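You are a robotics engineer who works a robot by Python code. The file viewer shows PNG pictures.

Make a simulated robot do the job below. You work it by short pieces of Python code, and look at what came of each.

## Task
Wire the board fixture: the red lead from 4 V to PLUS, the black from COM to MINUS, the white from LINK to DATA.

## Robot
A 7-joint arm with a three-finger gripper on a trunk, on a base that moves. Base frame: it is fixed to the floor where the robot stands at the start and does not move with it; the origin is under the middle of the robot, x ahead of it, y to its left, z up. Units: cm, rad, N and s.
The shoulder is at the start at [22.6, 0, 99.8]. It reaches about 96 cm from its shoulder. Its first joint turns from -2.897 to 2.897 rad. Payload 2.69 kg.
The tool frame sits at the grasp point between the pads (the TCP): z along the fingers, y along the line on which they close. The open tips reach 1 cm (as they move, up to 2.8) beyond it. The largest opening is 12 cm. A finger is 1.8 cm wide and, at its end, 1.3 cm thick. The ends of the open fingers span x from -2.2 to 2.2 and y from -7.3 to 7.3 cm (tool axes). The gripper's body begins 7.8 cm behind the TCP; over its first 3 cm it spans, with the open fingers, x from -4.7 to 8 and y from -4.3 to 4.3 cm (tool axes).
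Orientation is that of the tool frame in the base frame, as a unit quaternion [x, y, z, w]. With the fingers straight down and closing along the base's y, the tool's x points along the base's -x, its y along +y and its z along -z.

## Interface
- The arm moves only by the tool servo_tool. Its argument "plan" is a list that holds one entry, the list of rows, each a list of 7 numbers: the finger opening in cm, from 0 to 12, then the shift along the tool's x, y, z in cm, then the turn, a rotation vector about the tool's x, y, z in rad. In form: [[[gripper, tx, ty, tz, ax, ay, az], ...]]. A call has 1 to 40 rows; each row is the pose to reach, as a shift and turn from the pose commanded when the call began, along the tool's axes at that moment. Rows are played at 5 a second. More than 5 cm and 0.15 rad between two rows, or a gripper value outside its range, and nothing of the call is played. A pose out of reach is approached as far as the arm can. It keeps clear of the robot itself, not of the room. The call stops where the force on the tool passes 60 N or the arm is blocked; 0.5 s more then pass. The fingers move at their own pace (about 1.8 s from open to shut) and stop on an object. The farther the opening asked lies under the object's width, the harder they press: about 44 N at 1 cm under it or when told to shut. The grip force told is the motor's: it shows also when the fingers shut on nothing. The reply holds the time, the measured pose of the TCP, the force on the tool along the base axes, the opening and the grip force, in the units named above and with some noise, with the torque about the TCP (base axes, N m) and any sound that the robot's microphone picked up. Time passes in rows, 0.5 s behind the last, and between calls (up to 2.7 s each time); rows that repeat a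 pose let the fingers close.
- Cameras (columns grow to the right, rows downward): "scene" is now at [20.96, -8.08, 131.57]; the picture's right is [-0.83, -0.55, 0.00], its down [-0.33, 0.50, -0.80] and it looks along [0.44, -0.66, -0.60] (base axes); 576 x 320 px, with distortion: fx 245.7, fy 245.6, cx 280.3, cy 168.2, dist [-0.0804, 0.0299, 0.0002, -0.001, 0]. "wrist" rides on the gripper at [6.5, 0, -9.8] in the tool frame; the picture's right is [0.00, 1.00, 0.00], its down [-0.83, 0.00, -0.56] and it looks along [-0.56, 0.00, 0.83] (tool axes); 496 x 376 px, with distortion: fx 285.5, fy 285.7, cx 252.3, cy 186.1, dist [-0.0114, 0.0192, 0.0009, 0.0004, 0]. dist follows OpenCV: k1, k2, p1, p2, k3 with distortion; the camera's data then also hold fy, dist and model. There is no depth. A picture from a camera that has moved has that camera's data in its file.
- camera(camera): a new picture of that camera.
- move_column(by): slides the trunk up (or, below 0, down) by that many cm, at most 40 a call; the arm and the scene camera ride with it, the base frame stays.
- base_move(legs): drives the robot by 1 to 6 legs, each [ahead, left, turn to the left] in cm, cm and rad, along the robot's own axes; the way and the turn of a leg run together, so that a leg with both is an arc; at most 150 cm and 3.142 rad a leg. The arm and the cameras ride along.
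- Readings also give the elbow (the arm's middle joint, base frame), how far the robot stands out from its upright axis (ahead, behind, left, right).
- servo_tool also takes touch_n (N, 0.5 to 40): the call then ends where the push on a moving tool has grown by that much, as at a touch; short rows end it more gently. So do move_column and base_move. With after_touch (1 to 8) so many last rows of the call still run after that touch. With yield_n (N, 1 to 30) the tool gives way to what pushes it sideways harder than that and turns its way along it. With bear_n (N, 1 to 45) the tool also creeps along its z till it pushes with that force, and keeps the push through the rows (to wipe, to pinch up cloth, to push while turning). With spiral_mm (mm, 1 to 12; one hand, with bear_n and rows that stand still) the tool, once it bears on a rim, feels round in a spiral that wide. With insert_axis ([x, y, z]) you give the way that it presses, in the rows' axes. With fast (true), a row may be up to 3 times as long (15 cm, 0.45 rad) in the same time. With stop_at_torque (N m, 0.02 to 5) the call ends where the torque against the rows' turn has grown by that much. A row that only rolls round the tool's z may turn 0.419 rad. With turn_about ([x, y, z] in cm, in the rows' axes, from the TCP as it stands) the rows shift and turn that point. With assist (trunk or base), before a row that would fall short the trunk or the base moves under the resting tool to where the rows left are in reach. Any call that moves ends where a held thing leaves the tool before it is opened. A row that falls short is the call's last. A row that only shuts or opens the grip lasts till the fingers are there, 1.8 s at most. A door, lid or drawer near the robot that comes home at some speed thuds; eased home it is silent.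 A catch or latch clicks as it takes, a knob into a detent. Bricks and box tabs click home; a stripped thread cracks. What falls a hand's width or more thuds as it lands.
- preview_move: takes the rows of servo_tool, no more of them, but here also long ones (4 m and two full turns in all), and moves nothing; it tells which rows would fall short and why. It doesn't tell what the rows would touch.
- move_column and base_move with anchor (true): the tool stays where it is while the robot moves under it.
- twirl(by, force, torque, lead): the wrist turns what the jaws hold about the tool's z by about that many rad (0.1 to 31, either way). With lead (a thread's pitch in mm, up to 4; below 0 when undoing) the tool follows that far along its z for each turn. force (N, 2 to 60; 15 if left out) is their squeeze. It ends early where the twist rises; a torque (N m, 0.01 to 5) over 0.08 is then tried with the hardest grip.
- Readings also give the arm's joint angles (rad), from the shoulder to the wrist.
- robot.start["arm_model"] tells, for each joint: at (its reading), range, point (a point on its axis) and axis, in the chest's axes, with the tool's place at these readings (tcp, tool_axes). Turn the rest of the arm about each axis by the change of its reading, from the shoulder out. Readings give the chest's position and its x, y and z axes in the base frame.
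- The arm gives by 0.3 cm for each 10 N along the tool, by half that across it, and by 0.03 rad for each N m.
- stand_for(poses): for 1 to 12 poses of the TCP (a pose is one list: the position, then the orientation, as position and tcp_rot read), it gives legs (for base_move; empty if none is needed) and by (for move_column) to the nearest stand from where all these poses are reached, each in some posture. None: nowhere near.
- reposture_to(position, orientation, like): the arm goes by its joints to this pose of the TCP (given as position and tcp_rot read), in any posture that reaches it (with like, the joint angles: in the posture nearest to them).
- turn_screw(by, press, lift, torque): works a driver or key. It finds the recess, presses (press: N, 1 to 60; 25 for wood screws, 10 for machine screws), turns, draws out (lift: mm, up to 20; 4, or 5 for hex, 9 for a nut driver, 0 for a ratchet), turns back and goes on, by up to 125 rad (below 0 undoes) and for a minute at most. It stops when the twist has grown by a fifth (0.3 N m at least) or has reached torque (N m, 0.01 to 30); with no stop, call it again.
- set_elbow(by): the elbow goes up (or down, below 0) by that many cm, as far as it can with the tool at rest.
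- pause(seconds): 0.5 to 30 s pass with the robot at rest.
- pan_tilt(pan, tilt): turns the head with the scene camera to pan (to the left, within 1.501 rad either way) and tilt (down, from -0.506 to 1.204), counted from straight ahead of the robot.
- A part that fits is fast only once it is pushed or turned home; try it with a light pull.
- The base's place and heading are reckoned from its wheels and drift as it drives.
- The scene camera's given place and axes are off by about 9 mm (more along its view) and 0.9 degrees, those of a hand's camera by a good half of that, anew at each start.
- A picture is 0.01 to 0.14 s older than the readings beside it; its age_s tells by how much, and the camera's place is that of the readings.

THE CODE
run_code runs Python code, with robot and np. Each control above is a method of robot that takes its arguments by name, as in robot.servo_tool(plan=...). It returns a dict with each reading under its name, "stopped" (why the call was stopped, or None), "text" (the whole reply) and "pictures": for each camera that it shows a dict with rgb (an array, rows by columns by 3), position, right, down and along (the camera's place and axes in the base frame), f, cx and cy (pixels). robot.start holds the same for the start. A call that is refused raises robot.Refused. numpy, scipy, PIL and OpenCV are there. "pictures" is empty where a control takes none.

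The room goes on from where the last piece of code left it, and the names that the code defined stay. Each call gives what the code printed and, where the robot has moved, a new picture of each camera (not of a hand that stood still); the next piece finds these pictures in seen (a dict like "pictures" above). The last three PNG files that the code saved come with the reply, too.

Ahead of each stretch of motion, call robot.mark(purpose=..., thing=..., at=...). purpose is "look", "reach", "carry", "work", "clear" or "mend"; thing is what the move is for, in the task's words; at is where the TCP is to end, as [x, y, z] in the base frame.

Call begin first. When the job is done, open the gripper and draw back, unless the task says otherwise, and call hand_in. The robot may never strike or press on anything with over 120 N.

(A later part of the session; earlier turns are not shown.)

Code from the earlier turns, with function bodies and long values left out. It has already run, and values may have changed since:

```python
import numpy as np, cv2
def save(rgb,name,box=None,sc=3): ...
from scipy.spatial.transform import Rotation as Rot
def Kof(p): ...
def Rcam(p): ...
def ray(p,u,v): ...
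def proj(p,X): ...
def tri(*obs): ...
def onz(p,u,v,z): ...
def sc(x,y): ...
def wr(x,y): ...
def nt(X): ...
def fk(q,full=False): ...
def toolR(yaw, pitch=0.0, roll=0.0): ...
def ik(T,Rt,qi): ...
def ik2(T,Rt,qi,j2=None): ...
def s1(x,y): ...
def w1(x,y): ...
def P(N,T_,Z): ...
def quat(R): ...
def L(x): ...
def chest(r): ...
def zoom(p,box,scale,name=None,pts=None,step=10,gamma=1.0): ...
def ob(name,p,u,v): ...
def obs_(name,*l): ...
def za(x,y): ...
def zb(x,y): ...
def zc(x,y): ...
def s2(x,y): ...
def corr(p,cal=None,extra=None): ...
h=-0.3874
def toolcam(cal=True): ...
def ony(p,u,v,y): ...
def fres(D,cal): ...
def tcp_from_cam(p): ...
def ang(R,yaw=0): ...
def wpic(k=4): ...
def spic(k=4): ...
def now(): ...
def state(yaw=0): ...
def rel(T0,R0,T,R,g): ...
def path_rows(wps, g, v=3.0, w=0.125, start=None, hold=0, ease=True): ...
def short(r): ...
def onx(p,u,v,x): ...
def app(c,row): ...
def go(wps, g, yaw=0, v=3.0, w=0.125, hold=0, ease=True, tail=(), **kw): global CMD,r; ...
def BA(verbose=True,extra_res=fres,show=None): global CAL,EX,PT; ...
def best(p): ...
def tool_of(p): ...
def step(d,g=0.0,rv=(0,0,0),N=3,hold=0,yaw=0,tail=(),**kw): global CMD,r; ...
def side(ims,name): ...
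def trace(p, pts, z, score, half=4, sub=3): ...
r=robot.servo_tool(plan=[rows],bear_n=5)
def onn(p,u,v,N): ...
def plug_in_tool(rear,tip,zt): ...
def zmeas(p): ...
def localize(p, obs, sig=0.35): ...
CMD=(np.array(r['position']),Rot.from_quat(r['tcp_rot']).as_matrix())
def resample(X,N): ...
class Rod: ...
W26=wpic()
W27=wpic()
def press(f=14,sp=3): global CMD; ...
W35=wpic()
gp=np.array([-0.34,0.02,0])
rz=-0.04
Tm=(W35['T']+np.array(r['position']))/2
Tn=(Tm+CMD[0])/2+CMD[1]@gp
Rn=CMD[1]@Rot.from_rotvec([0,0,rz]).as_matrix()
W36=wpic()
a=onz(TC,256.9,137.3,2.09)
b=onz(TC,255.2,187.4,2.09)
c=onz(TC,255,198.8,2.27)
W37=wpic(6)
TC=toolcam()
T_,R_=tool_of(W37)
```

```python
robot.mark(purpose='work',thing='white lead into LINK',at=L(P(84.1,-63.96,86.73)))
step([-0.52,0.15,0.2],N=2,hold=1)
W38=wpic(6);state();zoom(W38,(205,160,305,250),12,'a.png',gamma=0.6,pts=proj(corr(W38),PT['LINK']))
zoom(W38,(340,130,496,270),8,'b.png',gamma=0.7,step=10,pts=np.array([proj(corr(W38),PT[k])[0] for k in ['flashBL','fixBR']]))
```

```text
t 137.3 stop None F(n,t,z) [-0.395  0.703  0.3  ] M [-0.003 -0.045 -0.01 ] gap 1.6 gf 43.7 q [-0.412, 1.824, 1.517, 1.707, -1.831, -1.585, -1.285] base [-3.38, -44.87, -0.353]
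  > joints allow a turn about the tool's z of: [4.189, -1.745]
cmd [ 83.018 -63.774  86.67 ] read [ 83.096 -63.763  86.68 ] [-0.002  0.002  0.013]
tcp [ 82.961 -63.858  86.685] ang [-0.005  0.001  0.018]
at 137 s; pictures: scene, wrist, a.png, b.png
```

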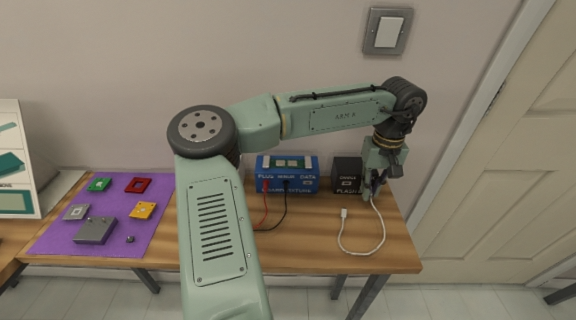

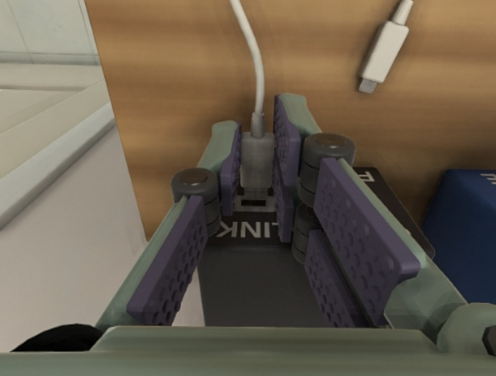

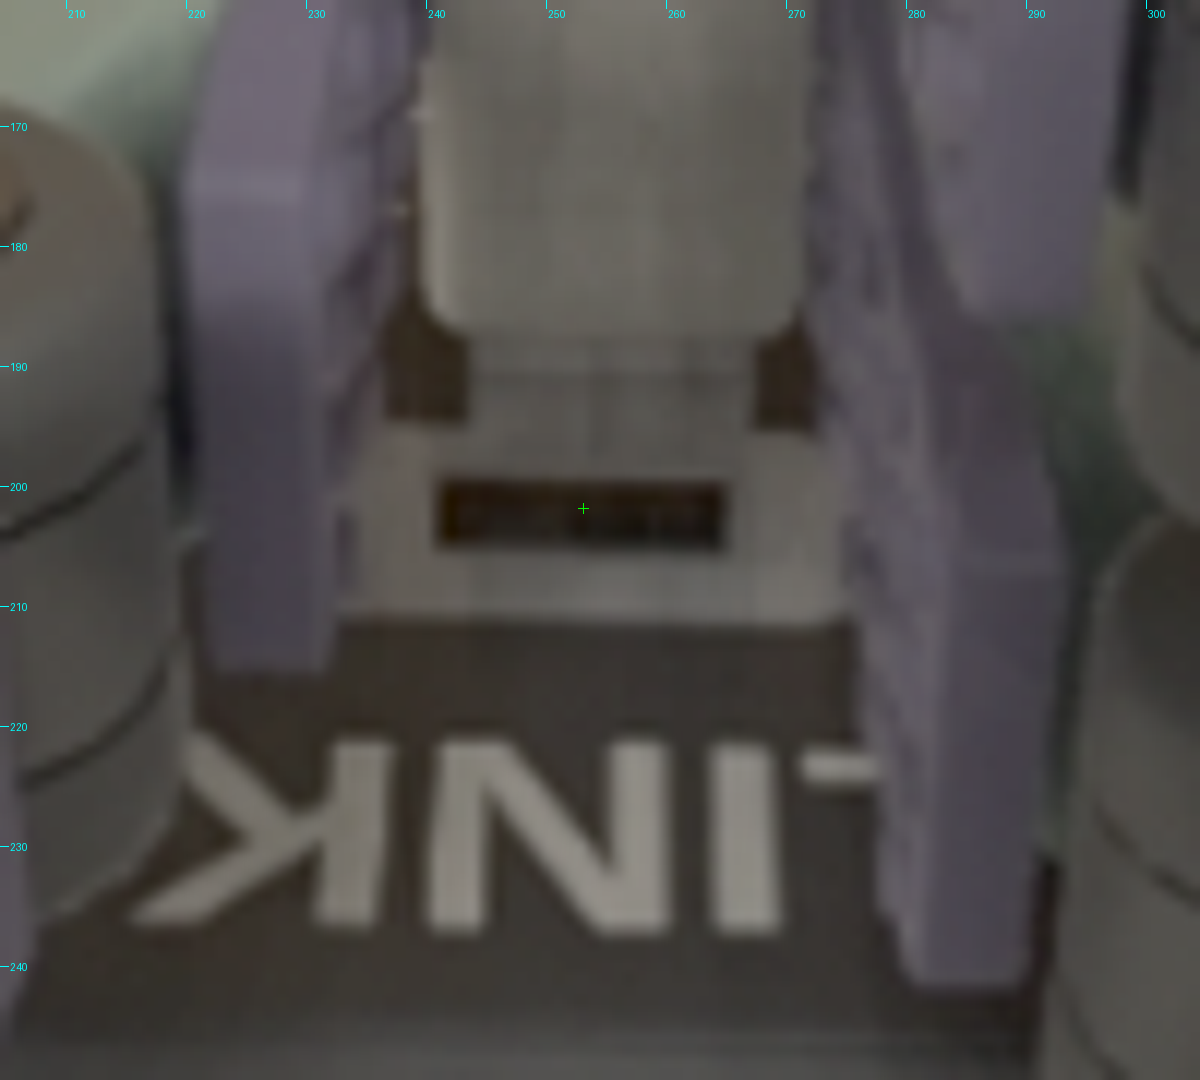

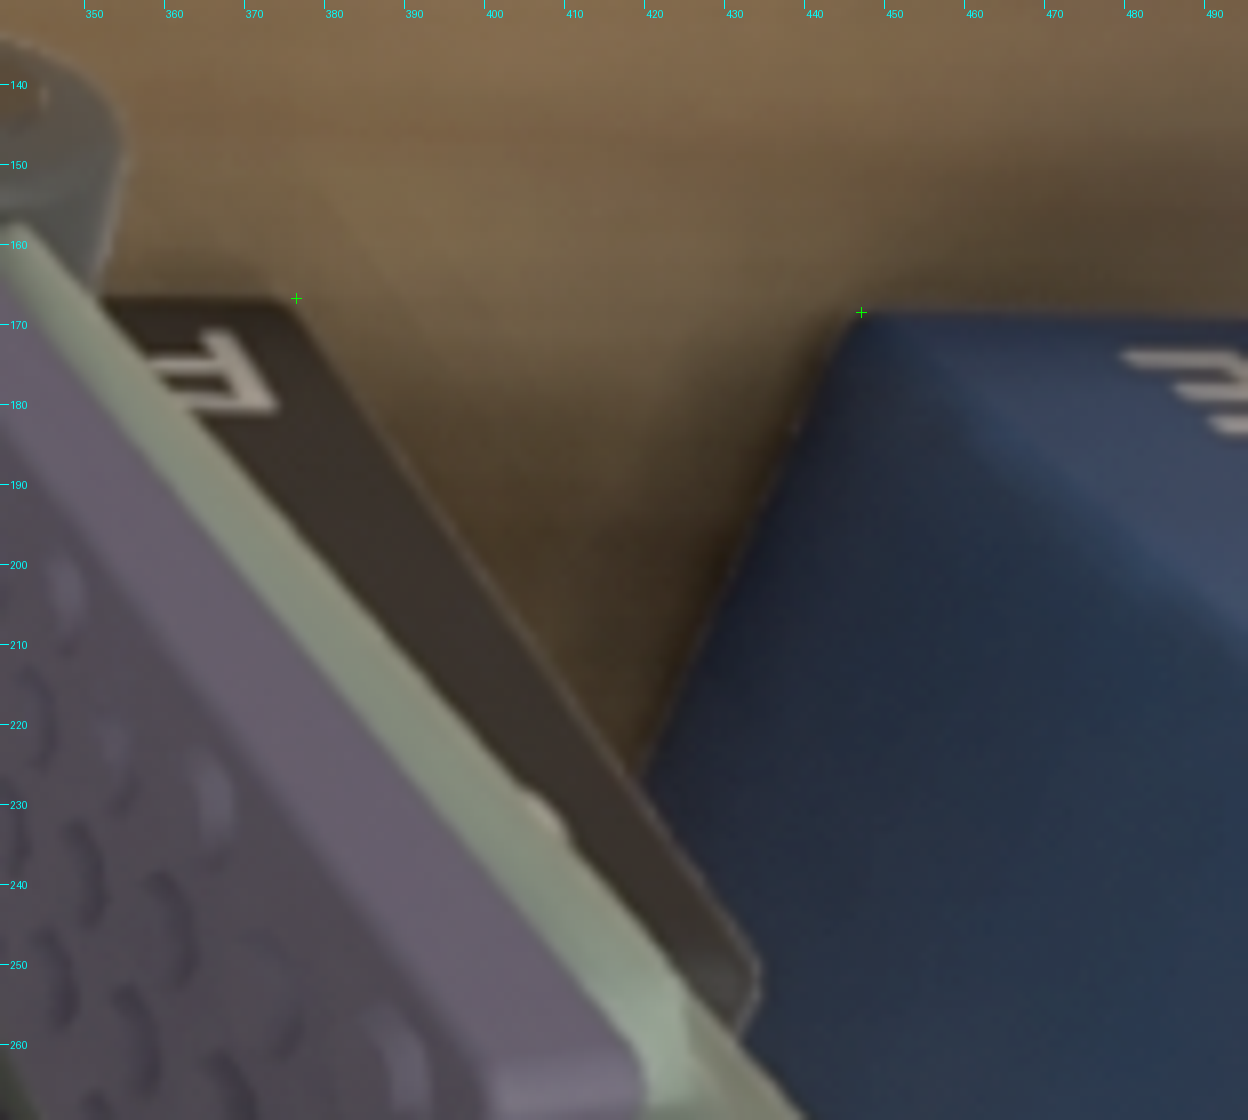

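```python
T_,R_=localize(W38,[('LINK',252.9,202.4),('flashBL',375.3,167.0),('fixBR',446.3,168.6)])
tipA=np.array([-3.17,-0.052,2.47]);dd=R_.T@(PT['LINK']-T_)-tipA;print(nt(T_),dd)
step([-0.08,float(dd[1])*0.75,float(dd[2])*0.6],N=1)
W39=wpic()
ok=press(15,2);W40=wpic()
side([zoom(W39,(215,120,295,240),7,gamma=0.6),zoom(W40,(215,120,295,240),7,gamma=0.6)],'a.png')
```

```text
res [-0.22 -0.1   0.49 -0.   -0.21  0.1 ] corr [-0.039  0.023  0.025  0.002 -0.001 -0.001]
[ 82.914 -63.838  86.709] [-0.353 -0.123 -0.032]
t 137.8 stop None F(n,t,z) [ 0.193 -1.001  0.8  ] M [ 0.041  0.006 -0.01 ] gap 1.6 gf 43.8 q [-0.408, 1.824, 1.517, 1.705, -1.831, -1.587, -1.286] base [-3.38, -44.87, -0.353]
  > joints allow a turn about the tool's z of: [4.189, -1.745]
cmd [ 83.099 -63.865  86.689] read [ 82.953 -63.94   86.72 ] [-0.002  0.002  0.013]
t 142.2 stop stopped in row 3: it sank and bears again, or is held from two sides; the commanded pose is now the measured one F(n,t,z) [-3.074  1.446  1.6  ] M [-0.019 -0.008  0.02 ] gap 1.6 gf 43.7 q [-0.372, 1.801, 1.517, 1.599, -1.866, -1.641, -1.22] base [-3.36, -44.88, -0.353]
  > mean force: [-6.51, 3.08, 1.15]
  > joints allow a turn about the tool's z of: [4.189, -1.92]
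  > the tool went since the first touch: [0.74, -0.25, 0.18]
  > heard: snap
  > stopped in row 3: it sank and bears again, or is held from two sides; the commanded pose is now the measured one
cmd [ 84.23  -63.894  86.98 ] read [ 84.23  -63.894  86.98 ] [0.001 0.067 0.009]
at 142 s; pictures: scene, wrist, a.png
```

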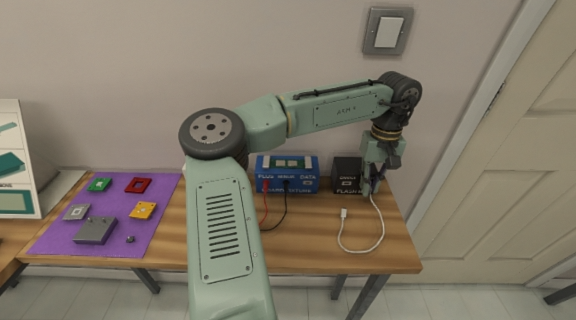

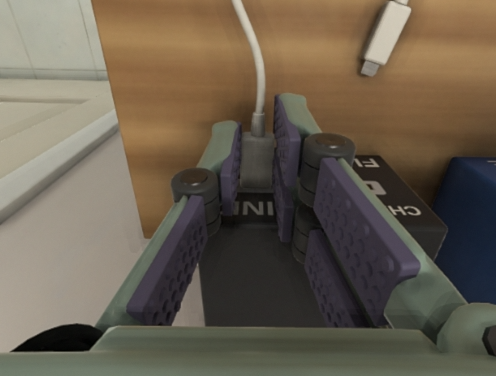

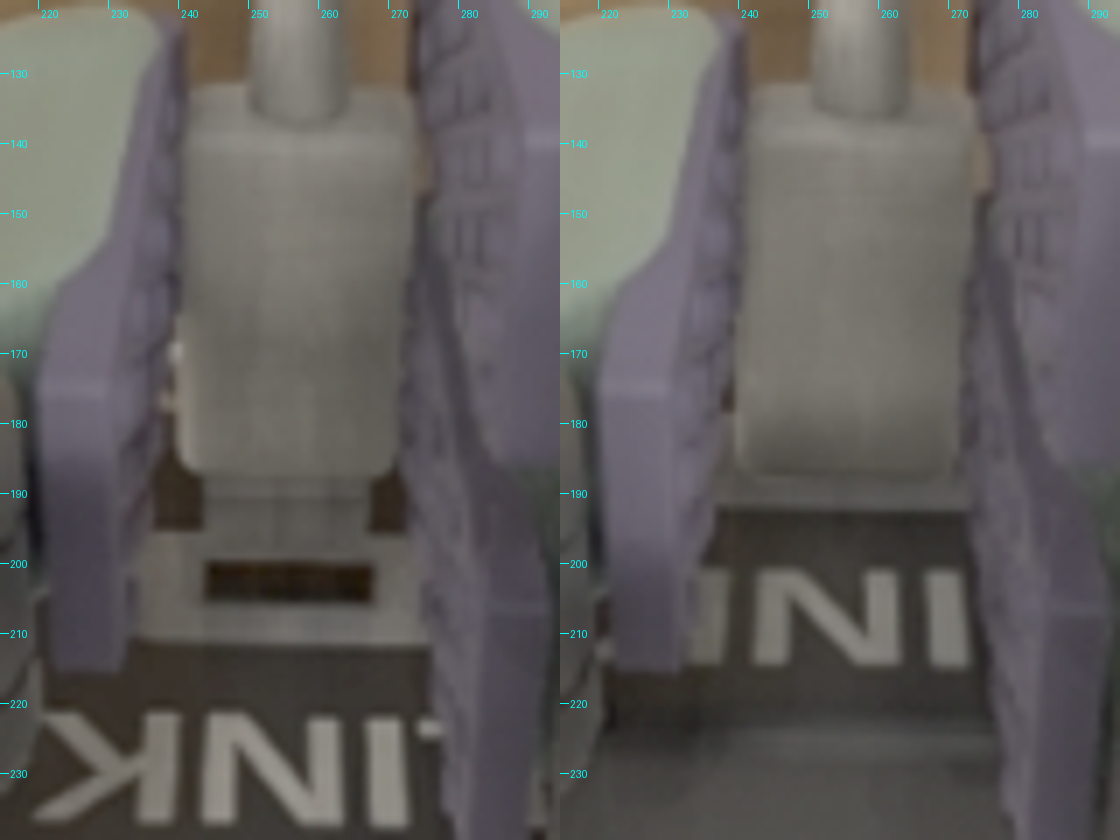

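```python
step([0.27,0,0],N=5,hold=2,touch_n=10)
W41=wpic();side([zoom(W40,(215,120,295,240),7,gamma=0.6),zoom(W41,(215,120,295,240),7,gamma=0.6)],'a.png')
zoom(W41,(345,0,425,90),10,'b.png')
```

```text
t 143.8 stop None F(n,t,z) [ 5.392 -1.04   0.3  ] M [-0.023 -0.128  0.   ] gap 1.6 gf 43.2 q [-0.377, 1.801, 1.515, 1.607, -1.861, -1.637, -1.225] base [-3.37, -44.87, -0.353]
  > mean force: [4.56, -2.69, -0.48]
  > joints allow a turn about the tool's z of: [4.189, -1.92]
cmd [ 83.961 -63.897  86.998] read [ 84.217 -63.889  86.96 ] [-0.004  0.06   0.013]
at 144 s; pictures: scene, wrist, a.png, b.png
```

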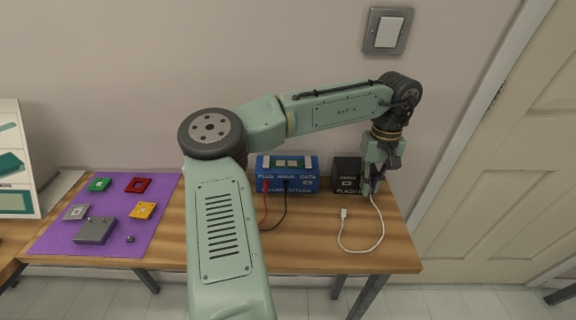

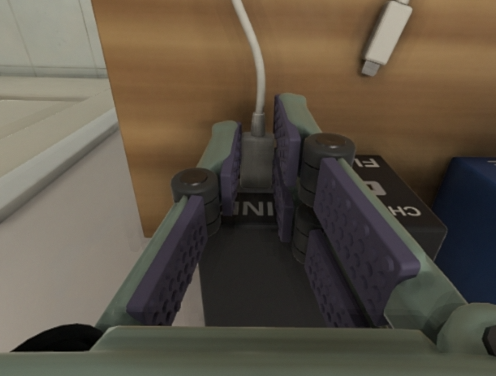

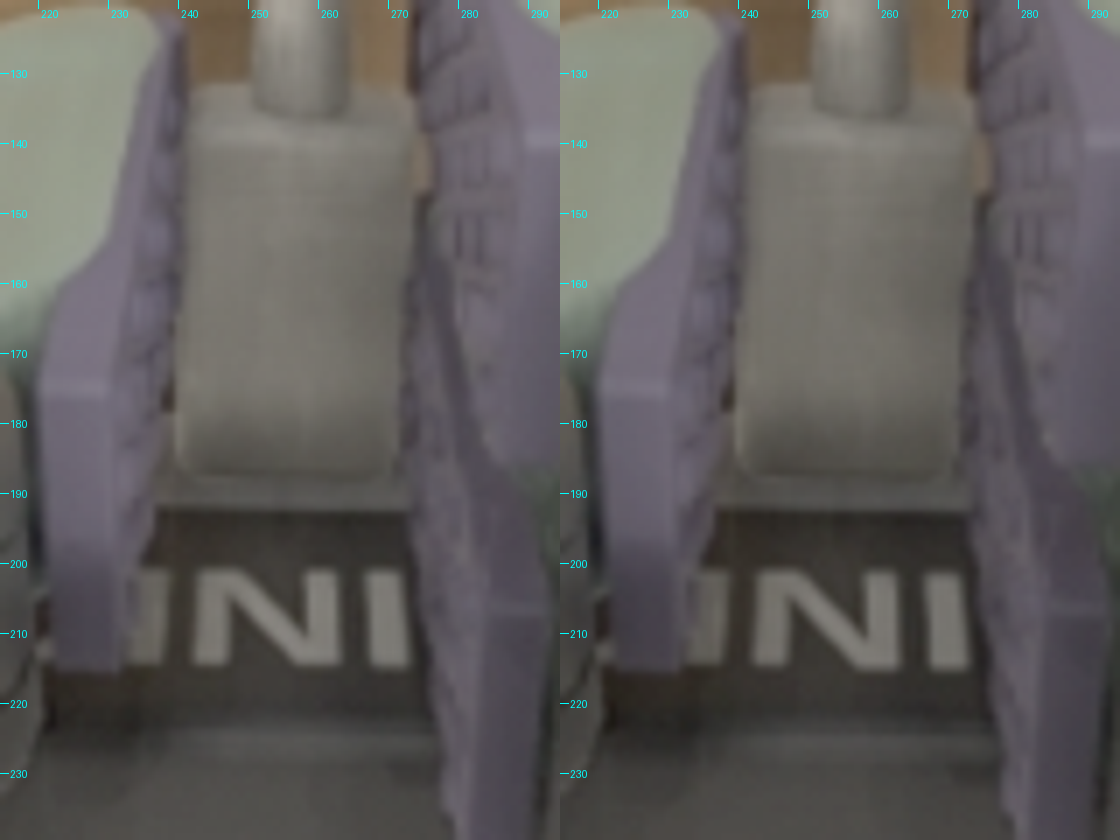

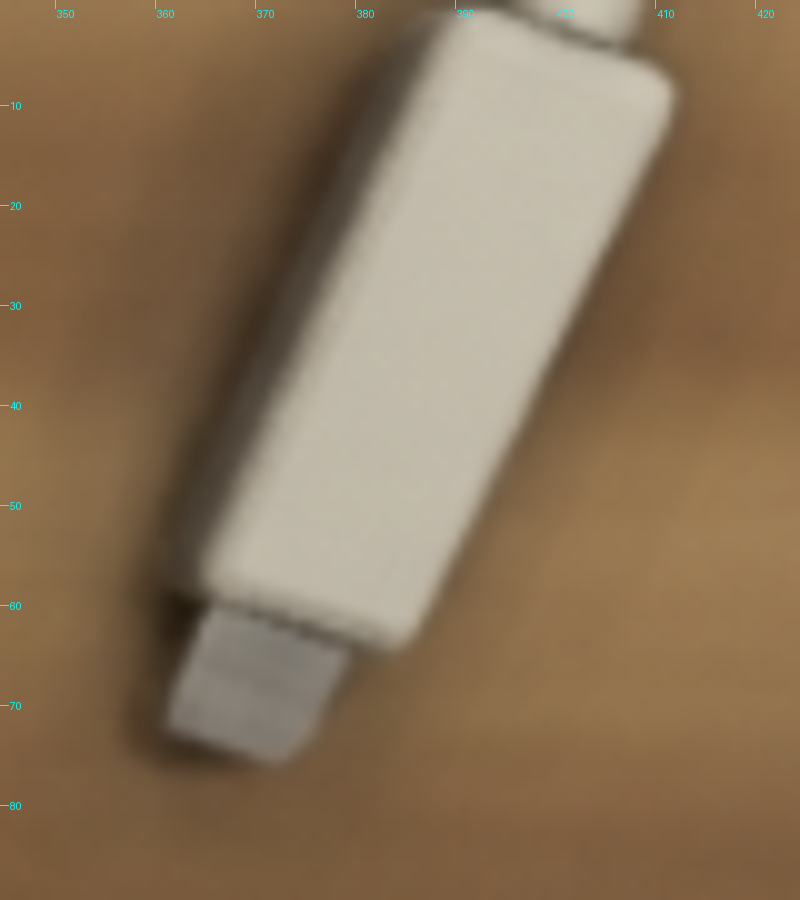

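```python
C=corr(W41);rb=nt(onz(C,401,3.5,80.55));fb=nt(onz(C,374.5,62,80.55));yb=np.arctan2(*(fb-rb)[[1,0]]);print(rb,fb,np.degrees(yb),np.linalg.norm(fb-rb))
gb=fb-2.3*np.array([np.cos(yb),np.sin(yb),0])
robot.mark(purpose='clear',thing='white lead in LINK',at=L(P(83,-63.8,89)))
step([0,0,0],g=2.6,N=1)
robot.mark(purpose='reach',thing='white lead',at=L(P(gb[0],gb[1],82.78)))
go([(P(83,-63.8,89),toolR(h)),(P(80.3,-59,88.8),toolR(h+yb*.65)),(P(gb[0],gb[1],85.3),toolR(h+yb))],2.6,yb,v=2.0,hold=1)
W42=wpic();zoom(W42,(205,75,315,200),8,'a.png',gamma=0.9)
```

```text
[ 78.301 -57.069  80.55 ] [ 80.937 -57.722  80.55 ] -13.909665824435374 2.716071057837541
t 144.7 stop None F(n,t,z) [0.48  0.412 0.2  ] M [ 0.011  0.026 -0.01 ] gap 2.55 gf 0.1 q [-0.377, 1.801, 1.515, 1.607, -1.859, -1.637, -1.225] base [-3.38, -44.87, -0.353]
  > mean force: [-0.16, -0.26, 0.01]
  > joints allow a turn about the tool's z of: [4.189, -1.92]
cmd [ 83.961 -63.897  86.998] read [ 84.217 -63.889  86.96 ] [-0.004  0.06   0.013]
t 146.8 stop None F(n,t,z) [-0.278 -0.113  0.5  ] M [ 0.024 -0.033  0.   ] gap 2.55 gf 0.1 q [-0.63, 1.773, 1.461, 1.953, -1.801, -1.59, -1.066] base [-3.38, -44.87, -0.353]
  > joints allow a turn about the tool's z of: [4.014, -2.094]
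cmd [ 78.705 -57.169  85.3  ] [-0. -0.  0.]
tcp [ 78.891 -57.132  85.259] ang [-0.005 -0.     0.013]
read [ 79.028 -57.128  85.35 ] [-0.006 -0.     0.006]
at 147 s; pictures: scene, wrist, a.png
```

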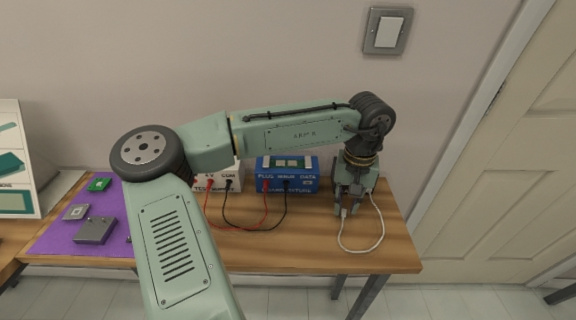

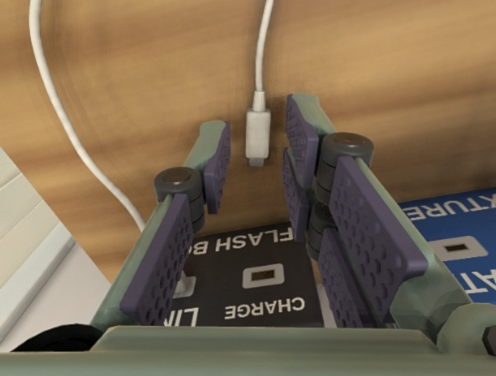

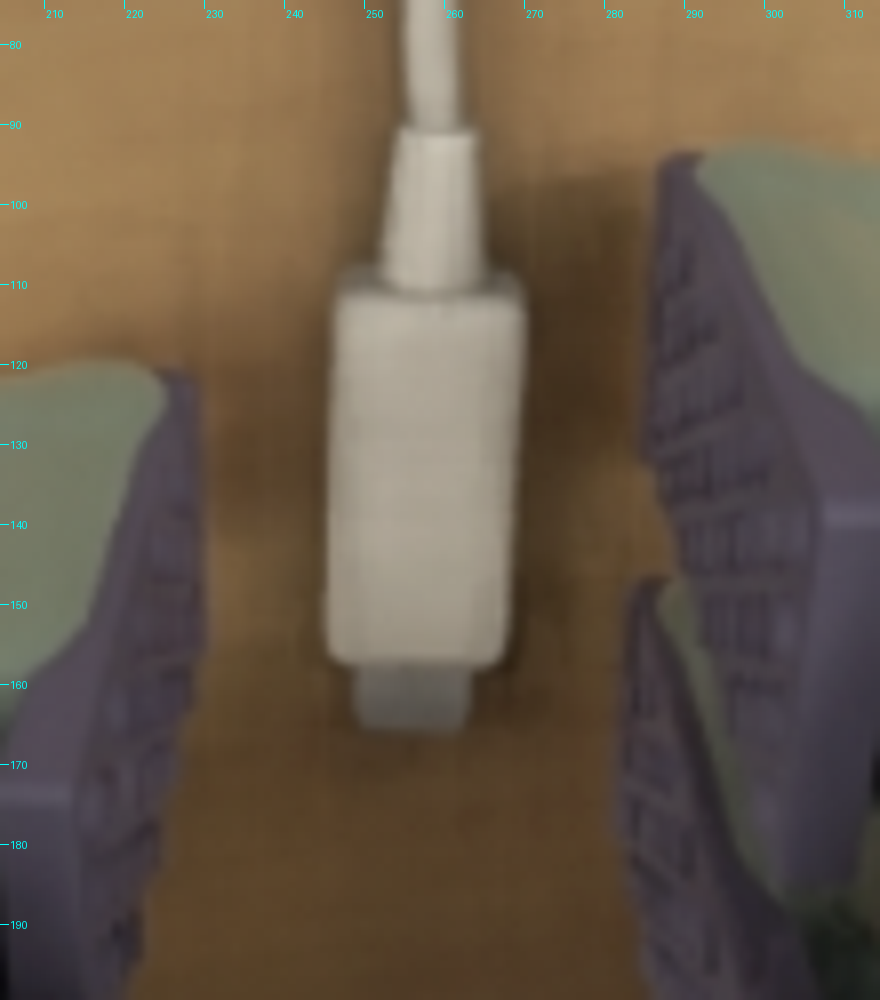

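```python
zb_=zmeas(W42)-79.9
a=onz(TC,258.3,111.3,zb_-.65);b=onz(TC,256.5,157.5,zb_-.65);c=onz(TC,256,166,zb_-.45);print(a,b,c,onz(TC,258.3,107.6,zb_))
d=(b-a)/np.linalg.norm(b-a);gp=b-2.3*d;rz=np.arctan2(-d[1],-d[0]);print(gp,rz)
Tm=(W42['T']+np.array(r['position']))/2;Rmm=W42['R']
Tn=(Tm*0.6+CMD[0]*0.4)+CMD[1]@np.array([gp[0],gp[1],0]);Tn[2]=82.82;Rn=CMD[1]@Rot.from_rotvec([0,0,rz-0.004]).as_matrix()
go([(Tn,Rn)],2.6,yb,v=0.9,hold=2)
W43=wpic();zoom(W43,(215,100,305,220),8,'a.png',gamma=0.8)
```

```text
[0.711 0.093 4.754] [-2.028  0.027  4.754] [-2.707  0.006  4.954] [0.694 0.1   5.404]
[0.271 0.082 4.754] 0.02389874272303624
t 148.3 stop None F(n,t,z) [ 0.357 -0.61   5.3  ] M [ 0.08  -0.011  0.   ] gap 2.55 gf 0.1 q [-0.63, 1.737, 1.499, 1.974, -1.752, -1.567, -1.054] base [-3.38, -44.87, -0.353]
  > mean force: [-0.3, -0.57, 4.73]
  > joints allow a turn about the tool's z of: [4.014, -2.094]
cmd [ 78.614 -57.     82.82 ] [-0.   -0.   -0.02]
tcp [ 78.546 -57.171  82.785] ang [-0.005 -0.003 -0.016]
read [ 78.767 -57.202  82.87 ] [-0.004  0.002 -0.023]
at 148 s; pictures: scene, wrist, a.png
```

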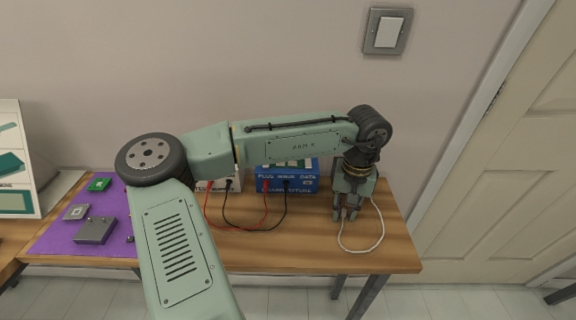

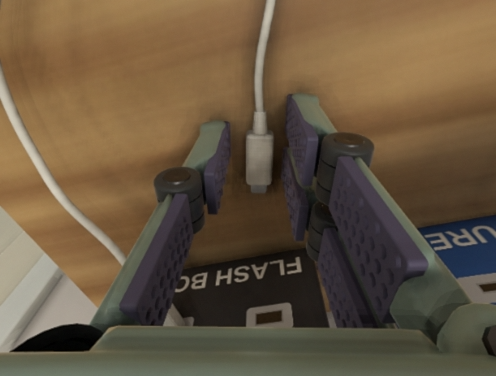

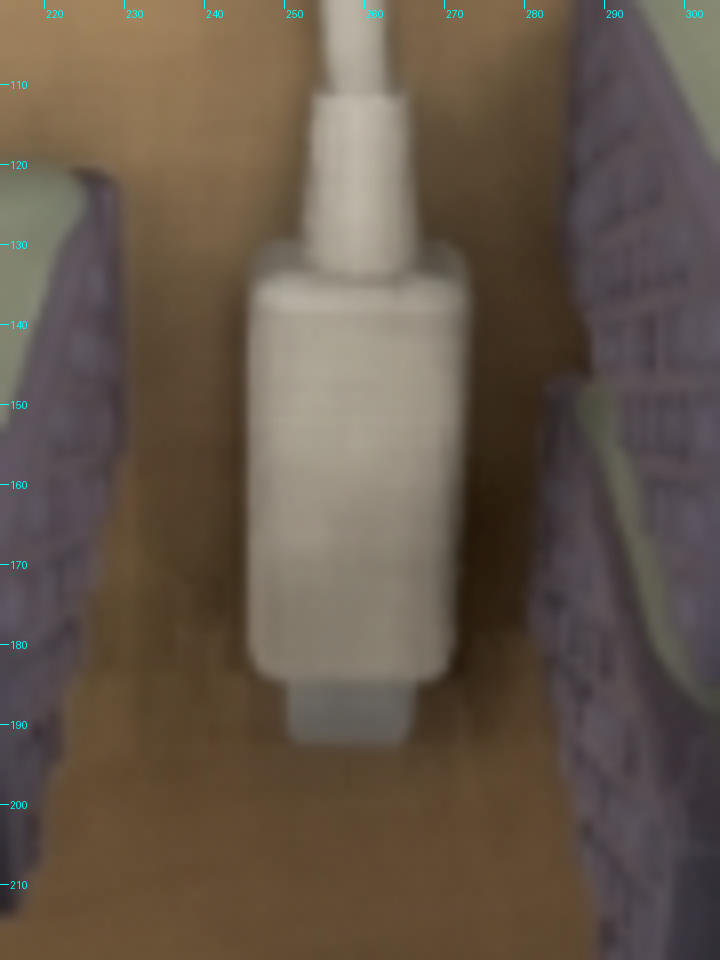

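```python
print(onz(TC,259.5,134.5,2.15),onz(TC,258.2,184.5,2.15))
step([0.13,0.05,-0.12],g=2.6,N=1,tail=(0,0),yaw=yb)
W44=wpic(6);state(yb);zoom(W44,(215,100,305,220),8,'a.png',gamma=0.7)
zoom(W44,(150,220,496,335),4,'b.png',gamma=0.8,pts=np.array([proj(corr(W44),PT[k])[0] for k in ['CHARGE','DATA','flashBL','fixBR']]))
```

```text
[0.534 0.122 2.15 ] [-2.18   0.101  2.15 ]
t 149.6 stop None F(n,t,z) [-0.055 -0.13   0.   ] M [-0.022  0.002  0.02 ] gap 1.3 gf 43.4 q [-0.635, 1.737, 1.497, 1.981, -1.752, -1.567, -1.056] base [-3.38, -44.87, -0.353]
  > mean force: [-0.21, -0.09, -0.01]
  > joints allow a turn about the tool's z of: [4.014, -2.094]
cmd [ 78.502 -56.918  82.94 ] read [ 78.545 -57.109  82.83 ] [-0.004  0.002 -0.023]
tcp [ 78.57  -57.126  82.851] ang [-0.003 -0.001 -0.015]
at 150 s; pictures: scene, wrist, a.png, b.png
```

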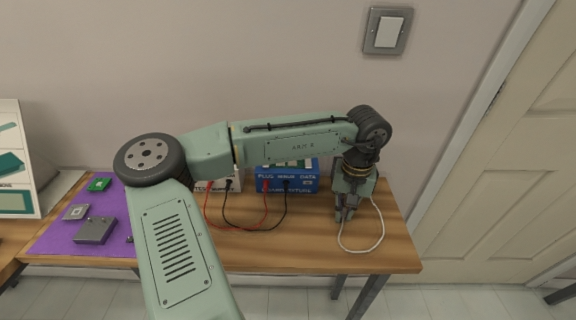

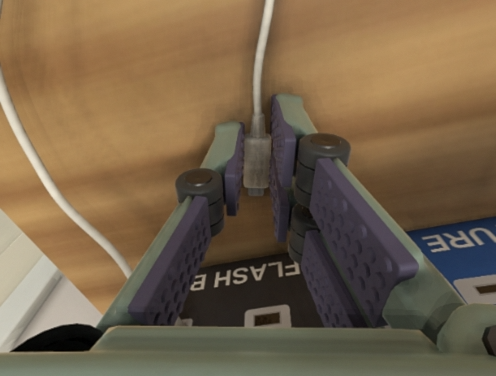

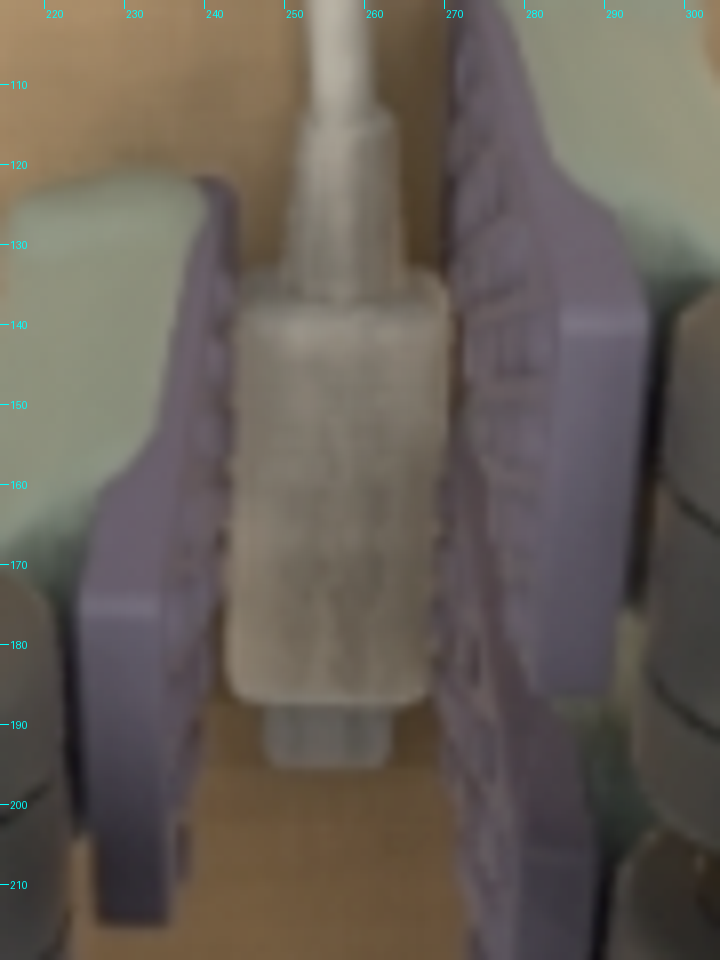

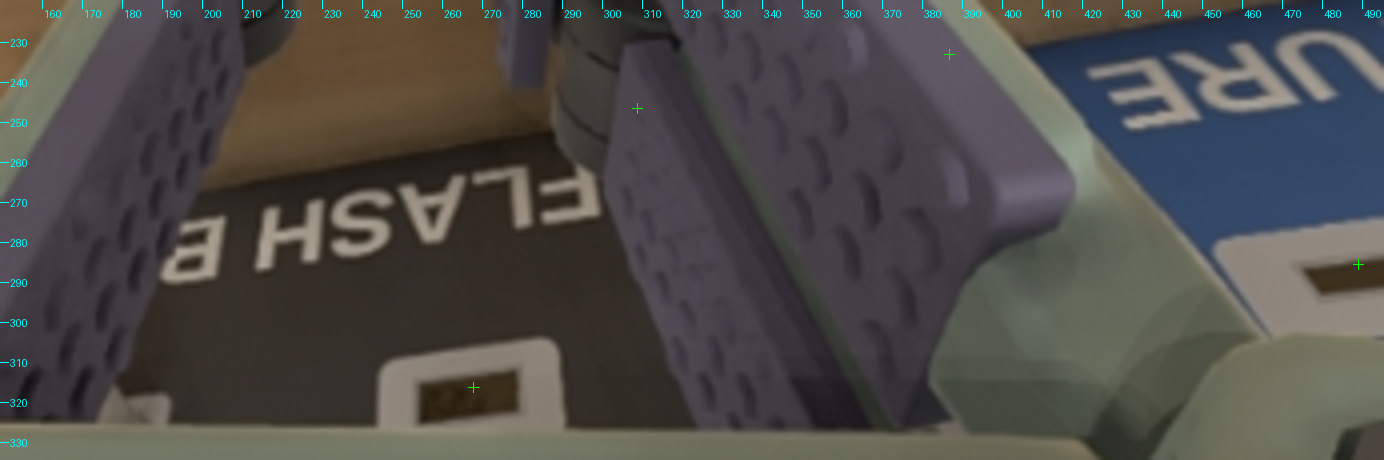

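```python
a=onz(TC,257,137.5,2.18);b=onz(TC,255.4,187.3,2.18);c=onz(TC,255.3,195.5,2.38);print(a,b,c)
robot.mark(purpose='carry',thing='white lead to DATA',at=L(P(82.7,-48.15,86.8)))
go([(P(78.9,-55.5,85.3),toolR(h+yb*.8)),(P(80.3,-49.5,86.7),toolR(h+yb*.15)),(P(81.6,-48.2,86.8),toolR(h+0.008)),(P(82.7,-48.15,86.82),toolR(h+0.012))],0.0,0,v=1.8,hold=2)
W45=wpic(6);zoom(W45,(205,160,305,250),12,'a.png',gamma=0.7,pts=proj(corr(W45),PT['DATA']))
zoom(W45,(0,130,496,300),3,'b.png',gamma=0.7,step=20,pts=np.array([proj(corr(W45),PT[k])[0] for k in ['CHARGE','flashBL','fixBR','DATA','MINUS','PLUS','fixBL']]))
```

```text
[0.373 0.011 2.18 ] [-2.372 -0.039  2.18 ] [-3.029 -0.038  2.38 ]
t 151.9 stop None F(n,t,z) [ 0.833  0.34  -0.6  ] M [-0.059 -0.013  0.   ] gap 1.3 gf 44.4 q [-0.801, 1.78, 1.442, 1.874, -1.81, -1.632, -1.073] base [-3.38, -44.87, -0.353]
  > mean force: [0.57, -0.25, -0.25]
  > joints allow a turn about the tool's z of: [4.014, -2.094]
cmd [ 82.7  -48.15  86.82] [0.    0.    0.012]
tcp [ 82.761 -47.967  86.614] ang [0.004 0.001 0.018]
read [ 82.87  -47.935  86.73 ] [0.004 0.003 0.013]
at 152 s; pictures: scene, wrist, a.png, b.png
```

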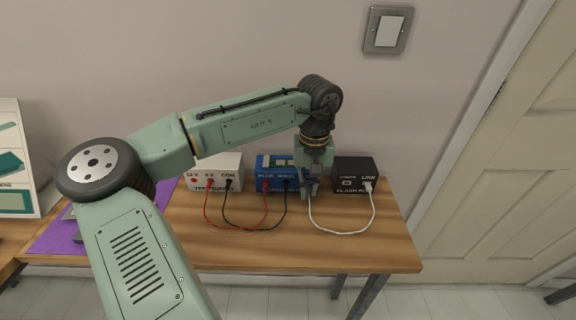

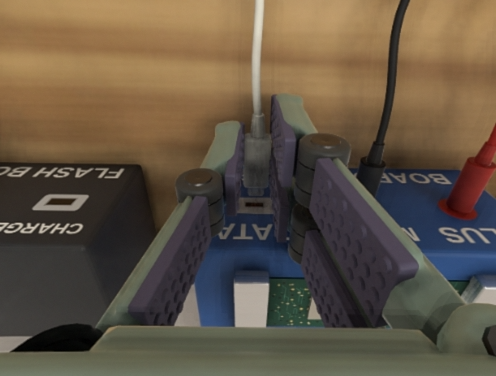

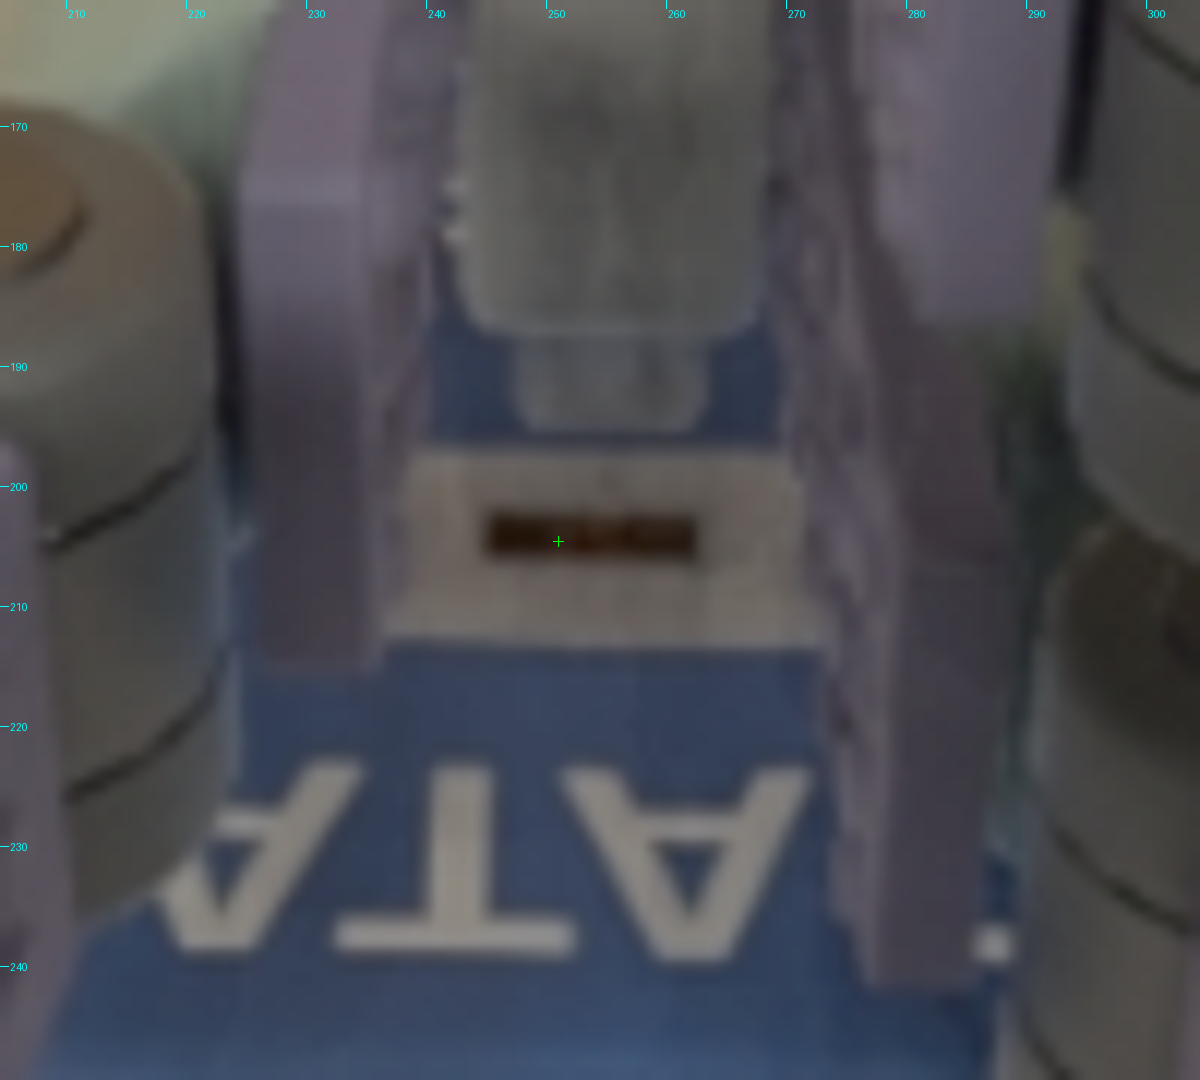

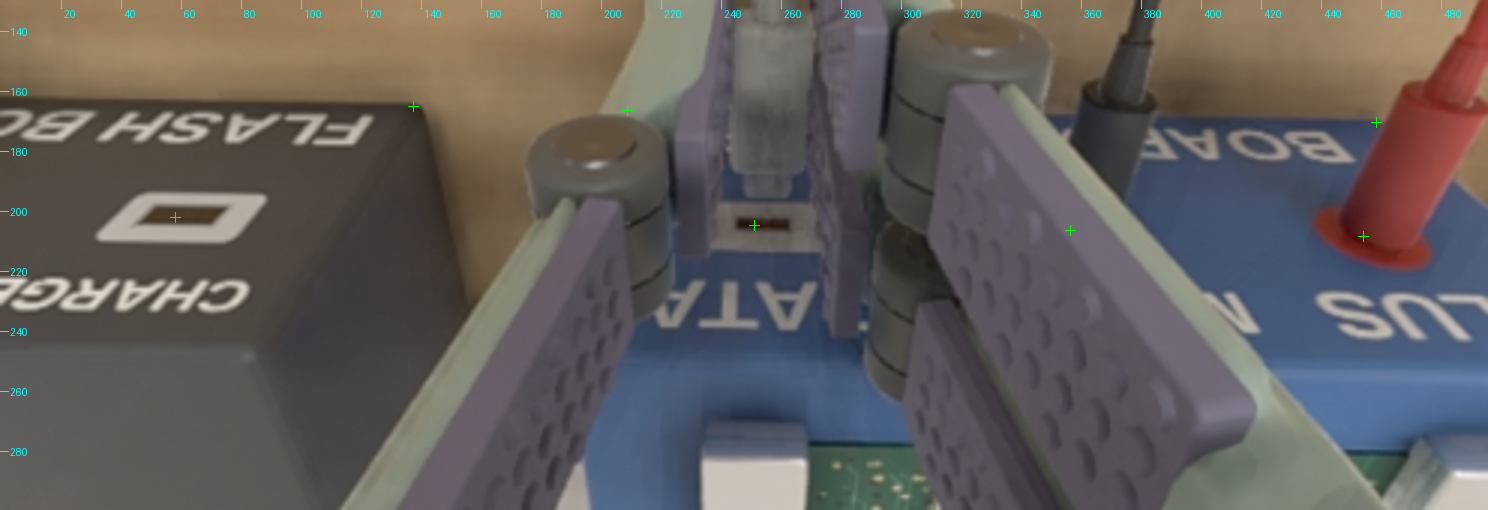

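```python
T_,R_=localize(W45,[('DATA',253.7,204.2),('CHARGE',60.5,201.3),('flashBL',140,164.3),('PLUS',456.7,207.6)],0.5)
tipB=np.array([-3.03,-0.038,2.5]);dd=R_.T@(PT['DATA']-T_)-tipB;print(nt(T_),ang(R_),dd)
robot.mark(purpose='work',thing='white lead into DATA',at=L(P(84.05,-48.15,86.77)))
step([float(dd[0])+0.3,float(dd[1])*0.6,float(dd[2])*0.5],N=1,hold=1)
W46=wpic(6);state();zoom(W46,(205,160,305,250),12,'a.png',gamma=0.7,pts=proj(corr(W46),PT['DATA']))
zoom(W46,(0,130,496,300),3,'b.png',gamma=0.7,step=20,pts=np.array([proj(corr(W46),PT[k])[0] for k in ['CHARGE','flashBL','DATA','PLUS']]))
```

```text
res [-0.21 -0.18  0.27  0.07 -0.4   0.04  0.06  0.13] corr [-0.013 -0.102  0.012 -0.002  0.    -0.001]
[ 82.793 -48.089  86.628] [0.002 0.    0.017] [-0.549 -0.093 -0.14 ]
t 152.5 stop None F(n,t,z) [-1.111 -0.453  0.2  ] M [ 0.022 -0.002 -0.03 ] gap 1.3 gf 43.8 q [-0.799, 1.78, 1.44, 1.868, -1.812, -1.635, -1.07] base [-3.38, -44.87, -0.353]
  > joints allow a turn about the tool's z of: [4.014, -2.094]
cmd [ 82.95  -48.203  86.89 ] read [ 83.08  -47.947  86.76 ] [0.001 0.004 0.013]
tcp [ 82.985 -48.16   86.816] ang [0.002 0.001 0.016]
at 153 s; pictures: scene, wrist, a.png, b.png
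```

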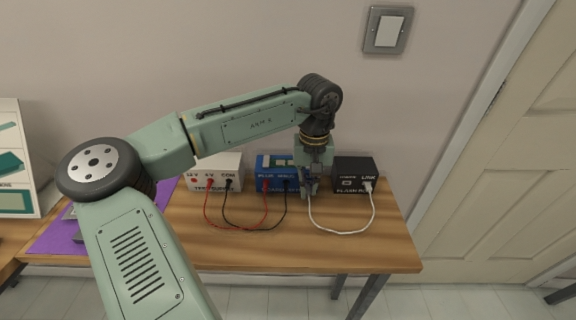

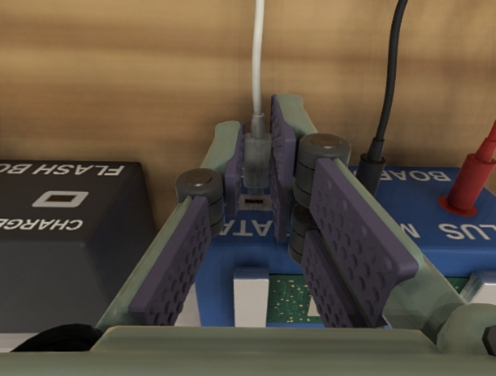

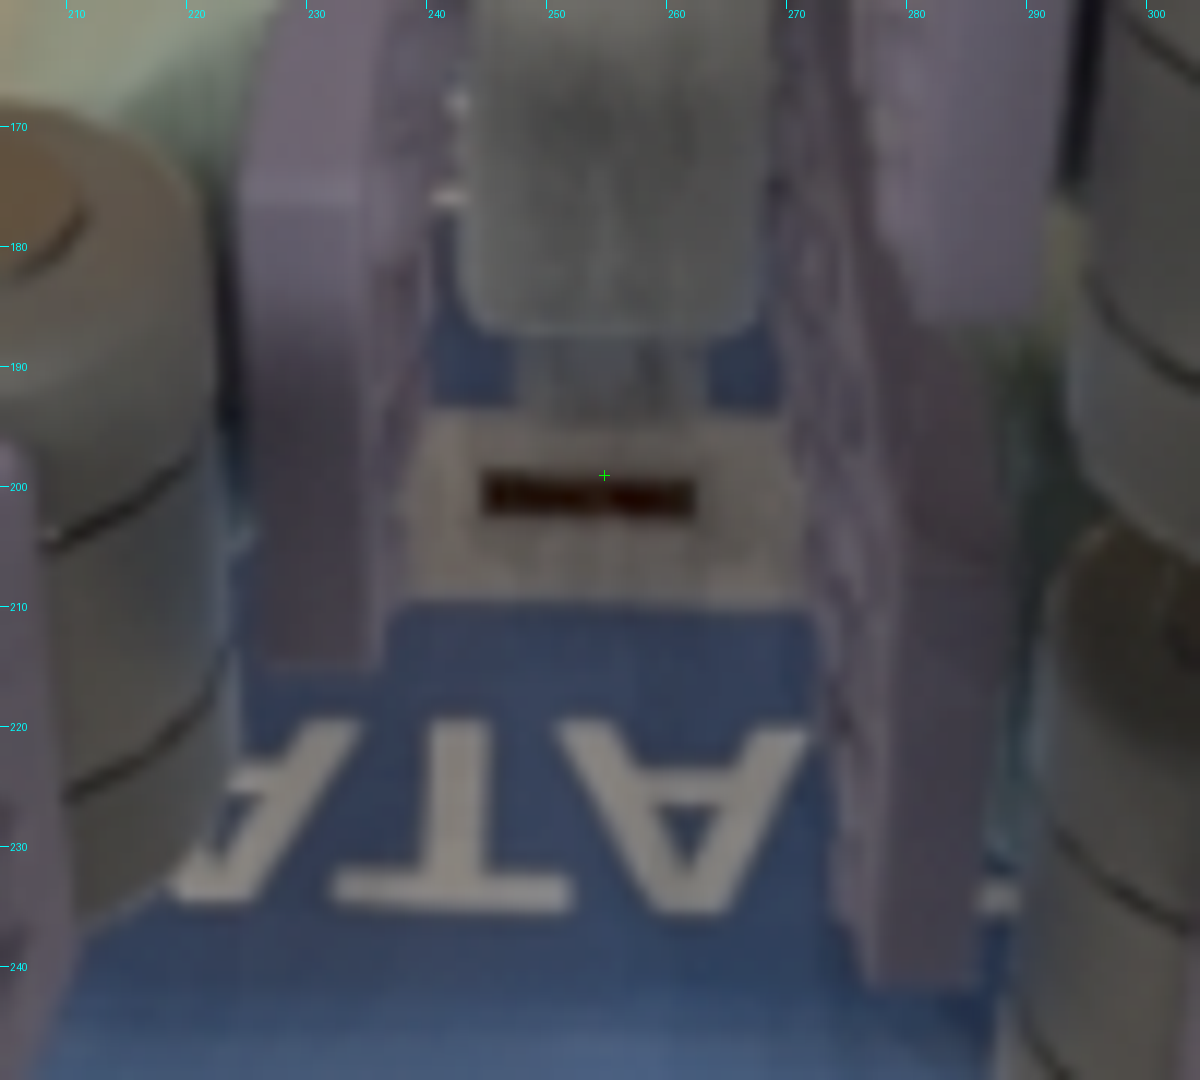

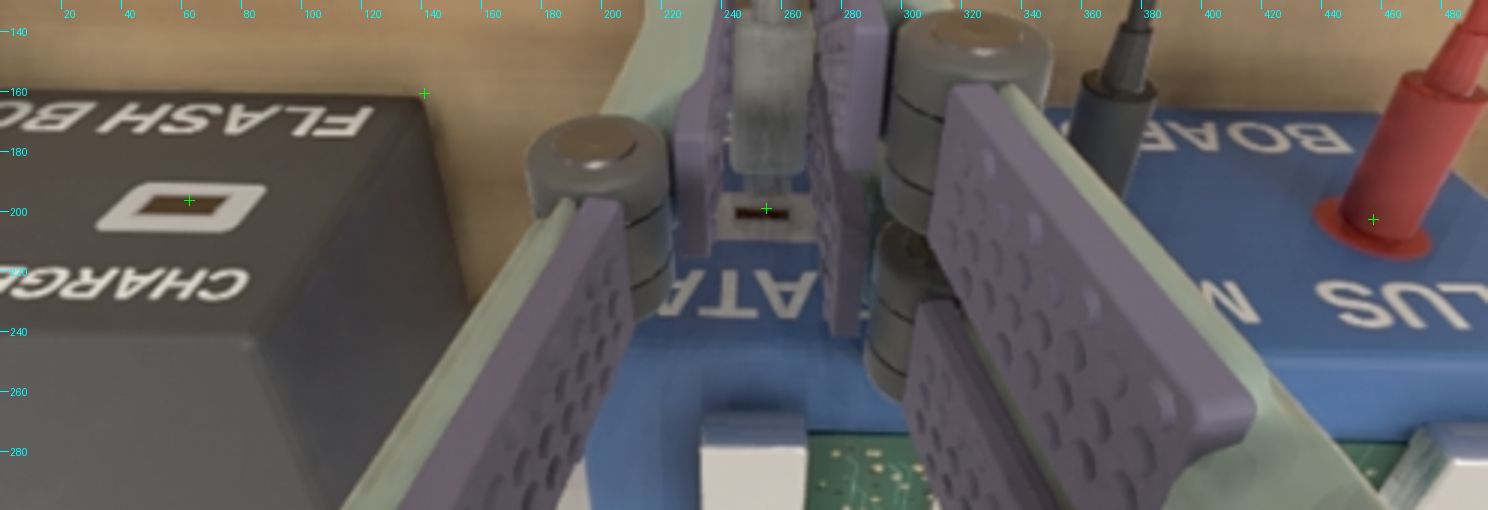

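```python
T_,R_=localize(W46,[('DATA',253.5,200.7),('CHARGE',60.0,197.8),('flashBL',140,162.1),('PLUS',456.9,204.1)],0.5)
dd=R_.T@(PT['DATA']-T_)-tipB;print(nt(T_),dd)
step([-0.14,float(dd[1]),float(dd[2])*0.7],N=1)
W47=wpic()
ok=press(15,2);W48=wpic()
side([zoom(W47,(215,120,295,240),7,gamma=0.6),zoom(W48,(215,120,295,240),7,gamma=0.6)],'a.png')
```

```text
res [ 0.07 -0.11  0.49  0.22 -0.54 -0.4  -0.02  0.12] corr [ 0.018  0.049 -0.079  0.002  0.002  0.   ]
[ 82.962 -48.094  86.725] [-0.386 -0.09  -0.05 ]
t 153.2 stop None F(n,t,z) [ 0.467 -0.35  -0.1  ] M [-0.007 -0.035  0.   ] gap 1.3 gf 44.1 q [-0.794, 1.784, 1.45, 1.866, -1.81, -1.625, -1.07] base [-3.38, -44.87, -0.353]
  > joints allow a turn about the tool's z of: [4.014, -2.094]
cmd [ 83.091 -48.291  86.925] read [ 83.153 -48.284  86.98 ] [0.002 0.002 0.013]
t 159.0 stop stopped in row 3: it sank and bears again, or is held from two sides; the commanded pose is now the measured one F(n,t,z) [-3.41   1.741  2.8  ] M [ 0.026 -0.011  0.02 ] gap 1.3 gf 43.8 q [-0.74, 1.77, 1.461, 1.756, -1.85, -1.693, -1.021] base [-3.36, -44.88, -0.353]
  > mean force: [-6.93, 3.57, 2.03]
  > joints allow a turn about the tool's z of: [4.014, -2.094]
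  > the tool went since the first touch: [0.75, -0.21, 0.19]
  > heard: snap
  > stopped in row 3: it sank and bears again, or is held from two sides; the commanded pose is now the measured one
cmd [ 84.235 -48.156  87.2  ] read [ 84.235 -48.156  87.2  ] [0.013 0.078 0.013]
at 159 s; pictures: scene, wrist, a.png
```

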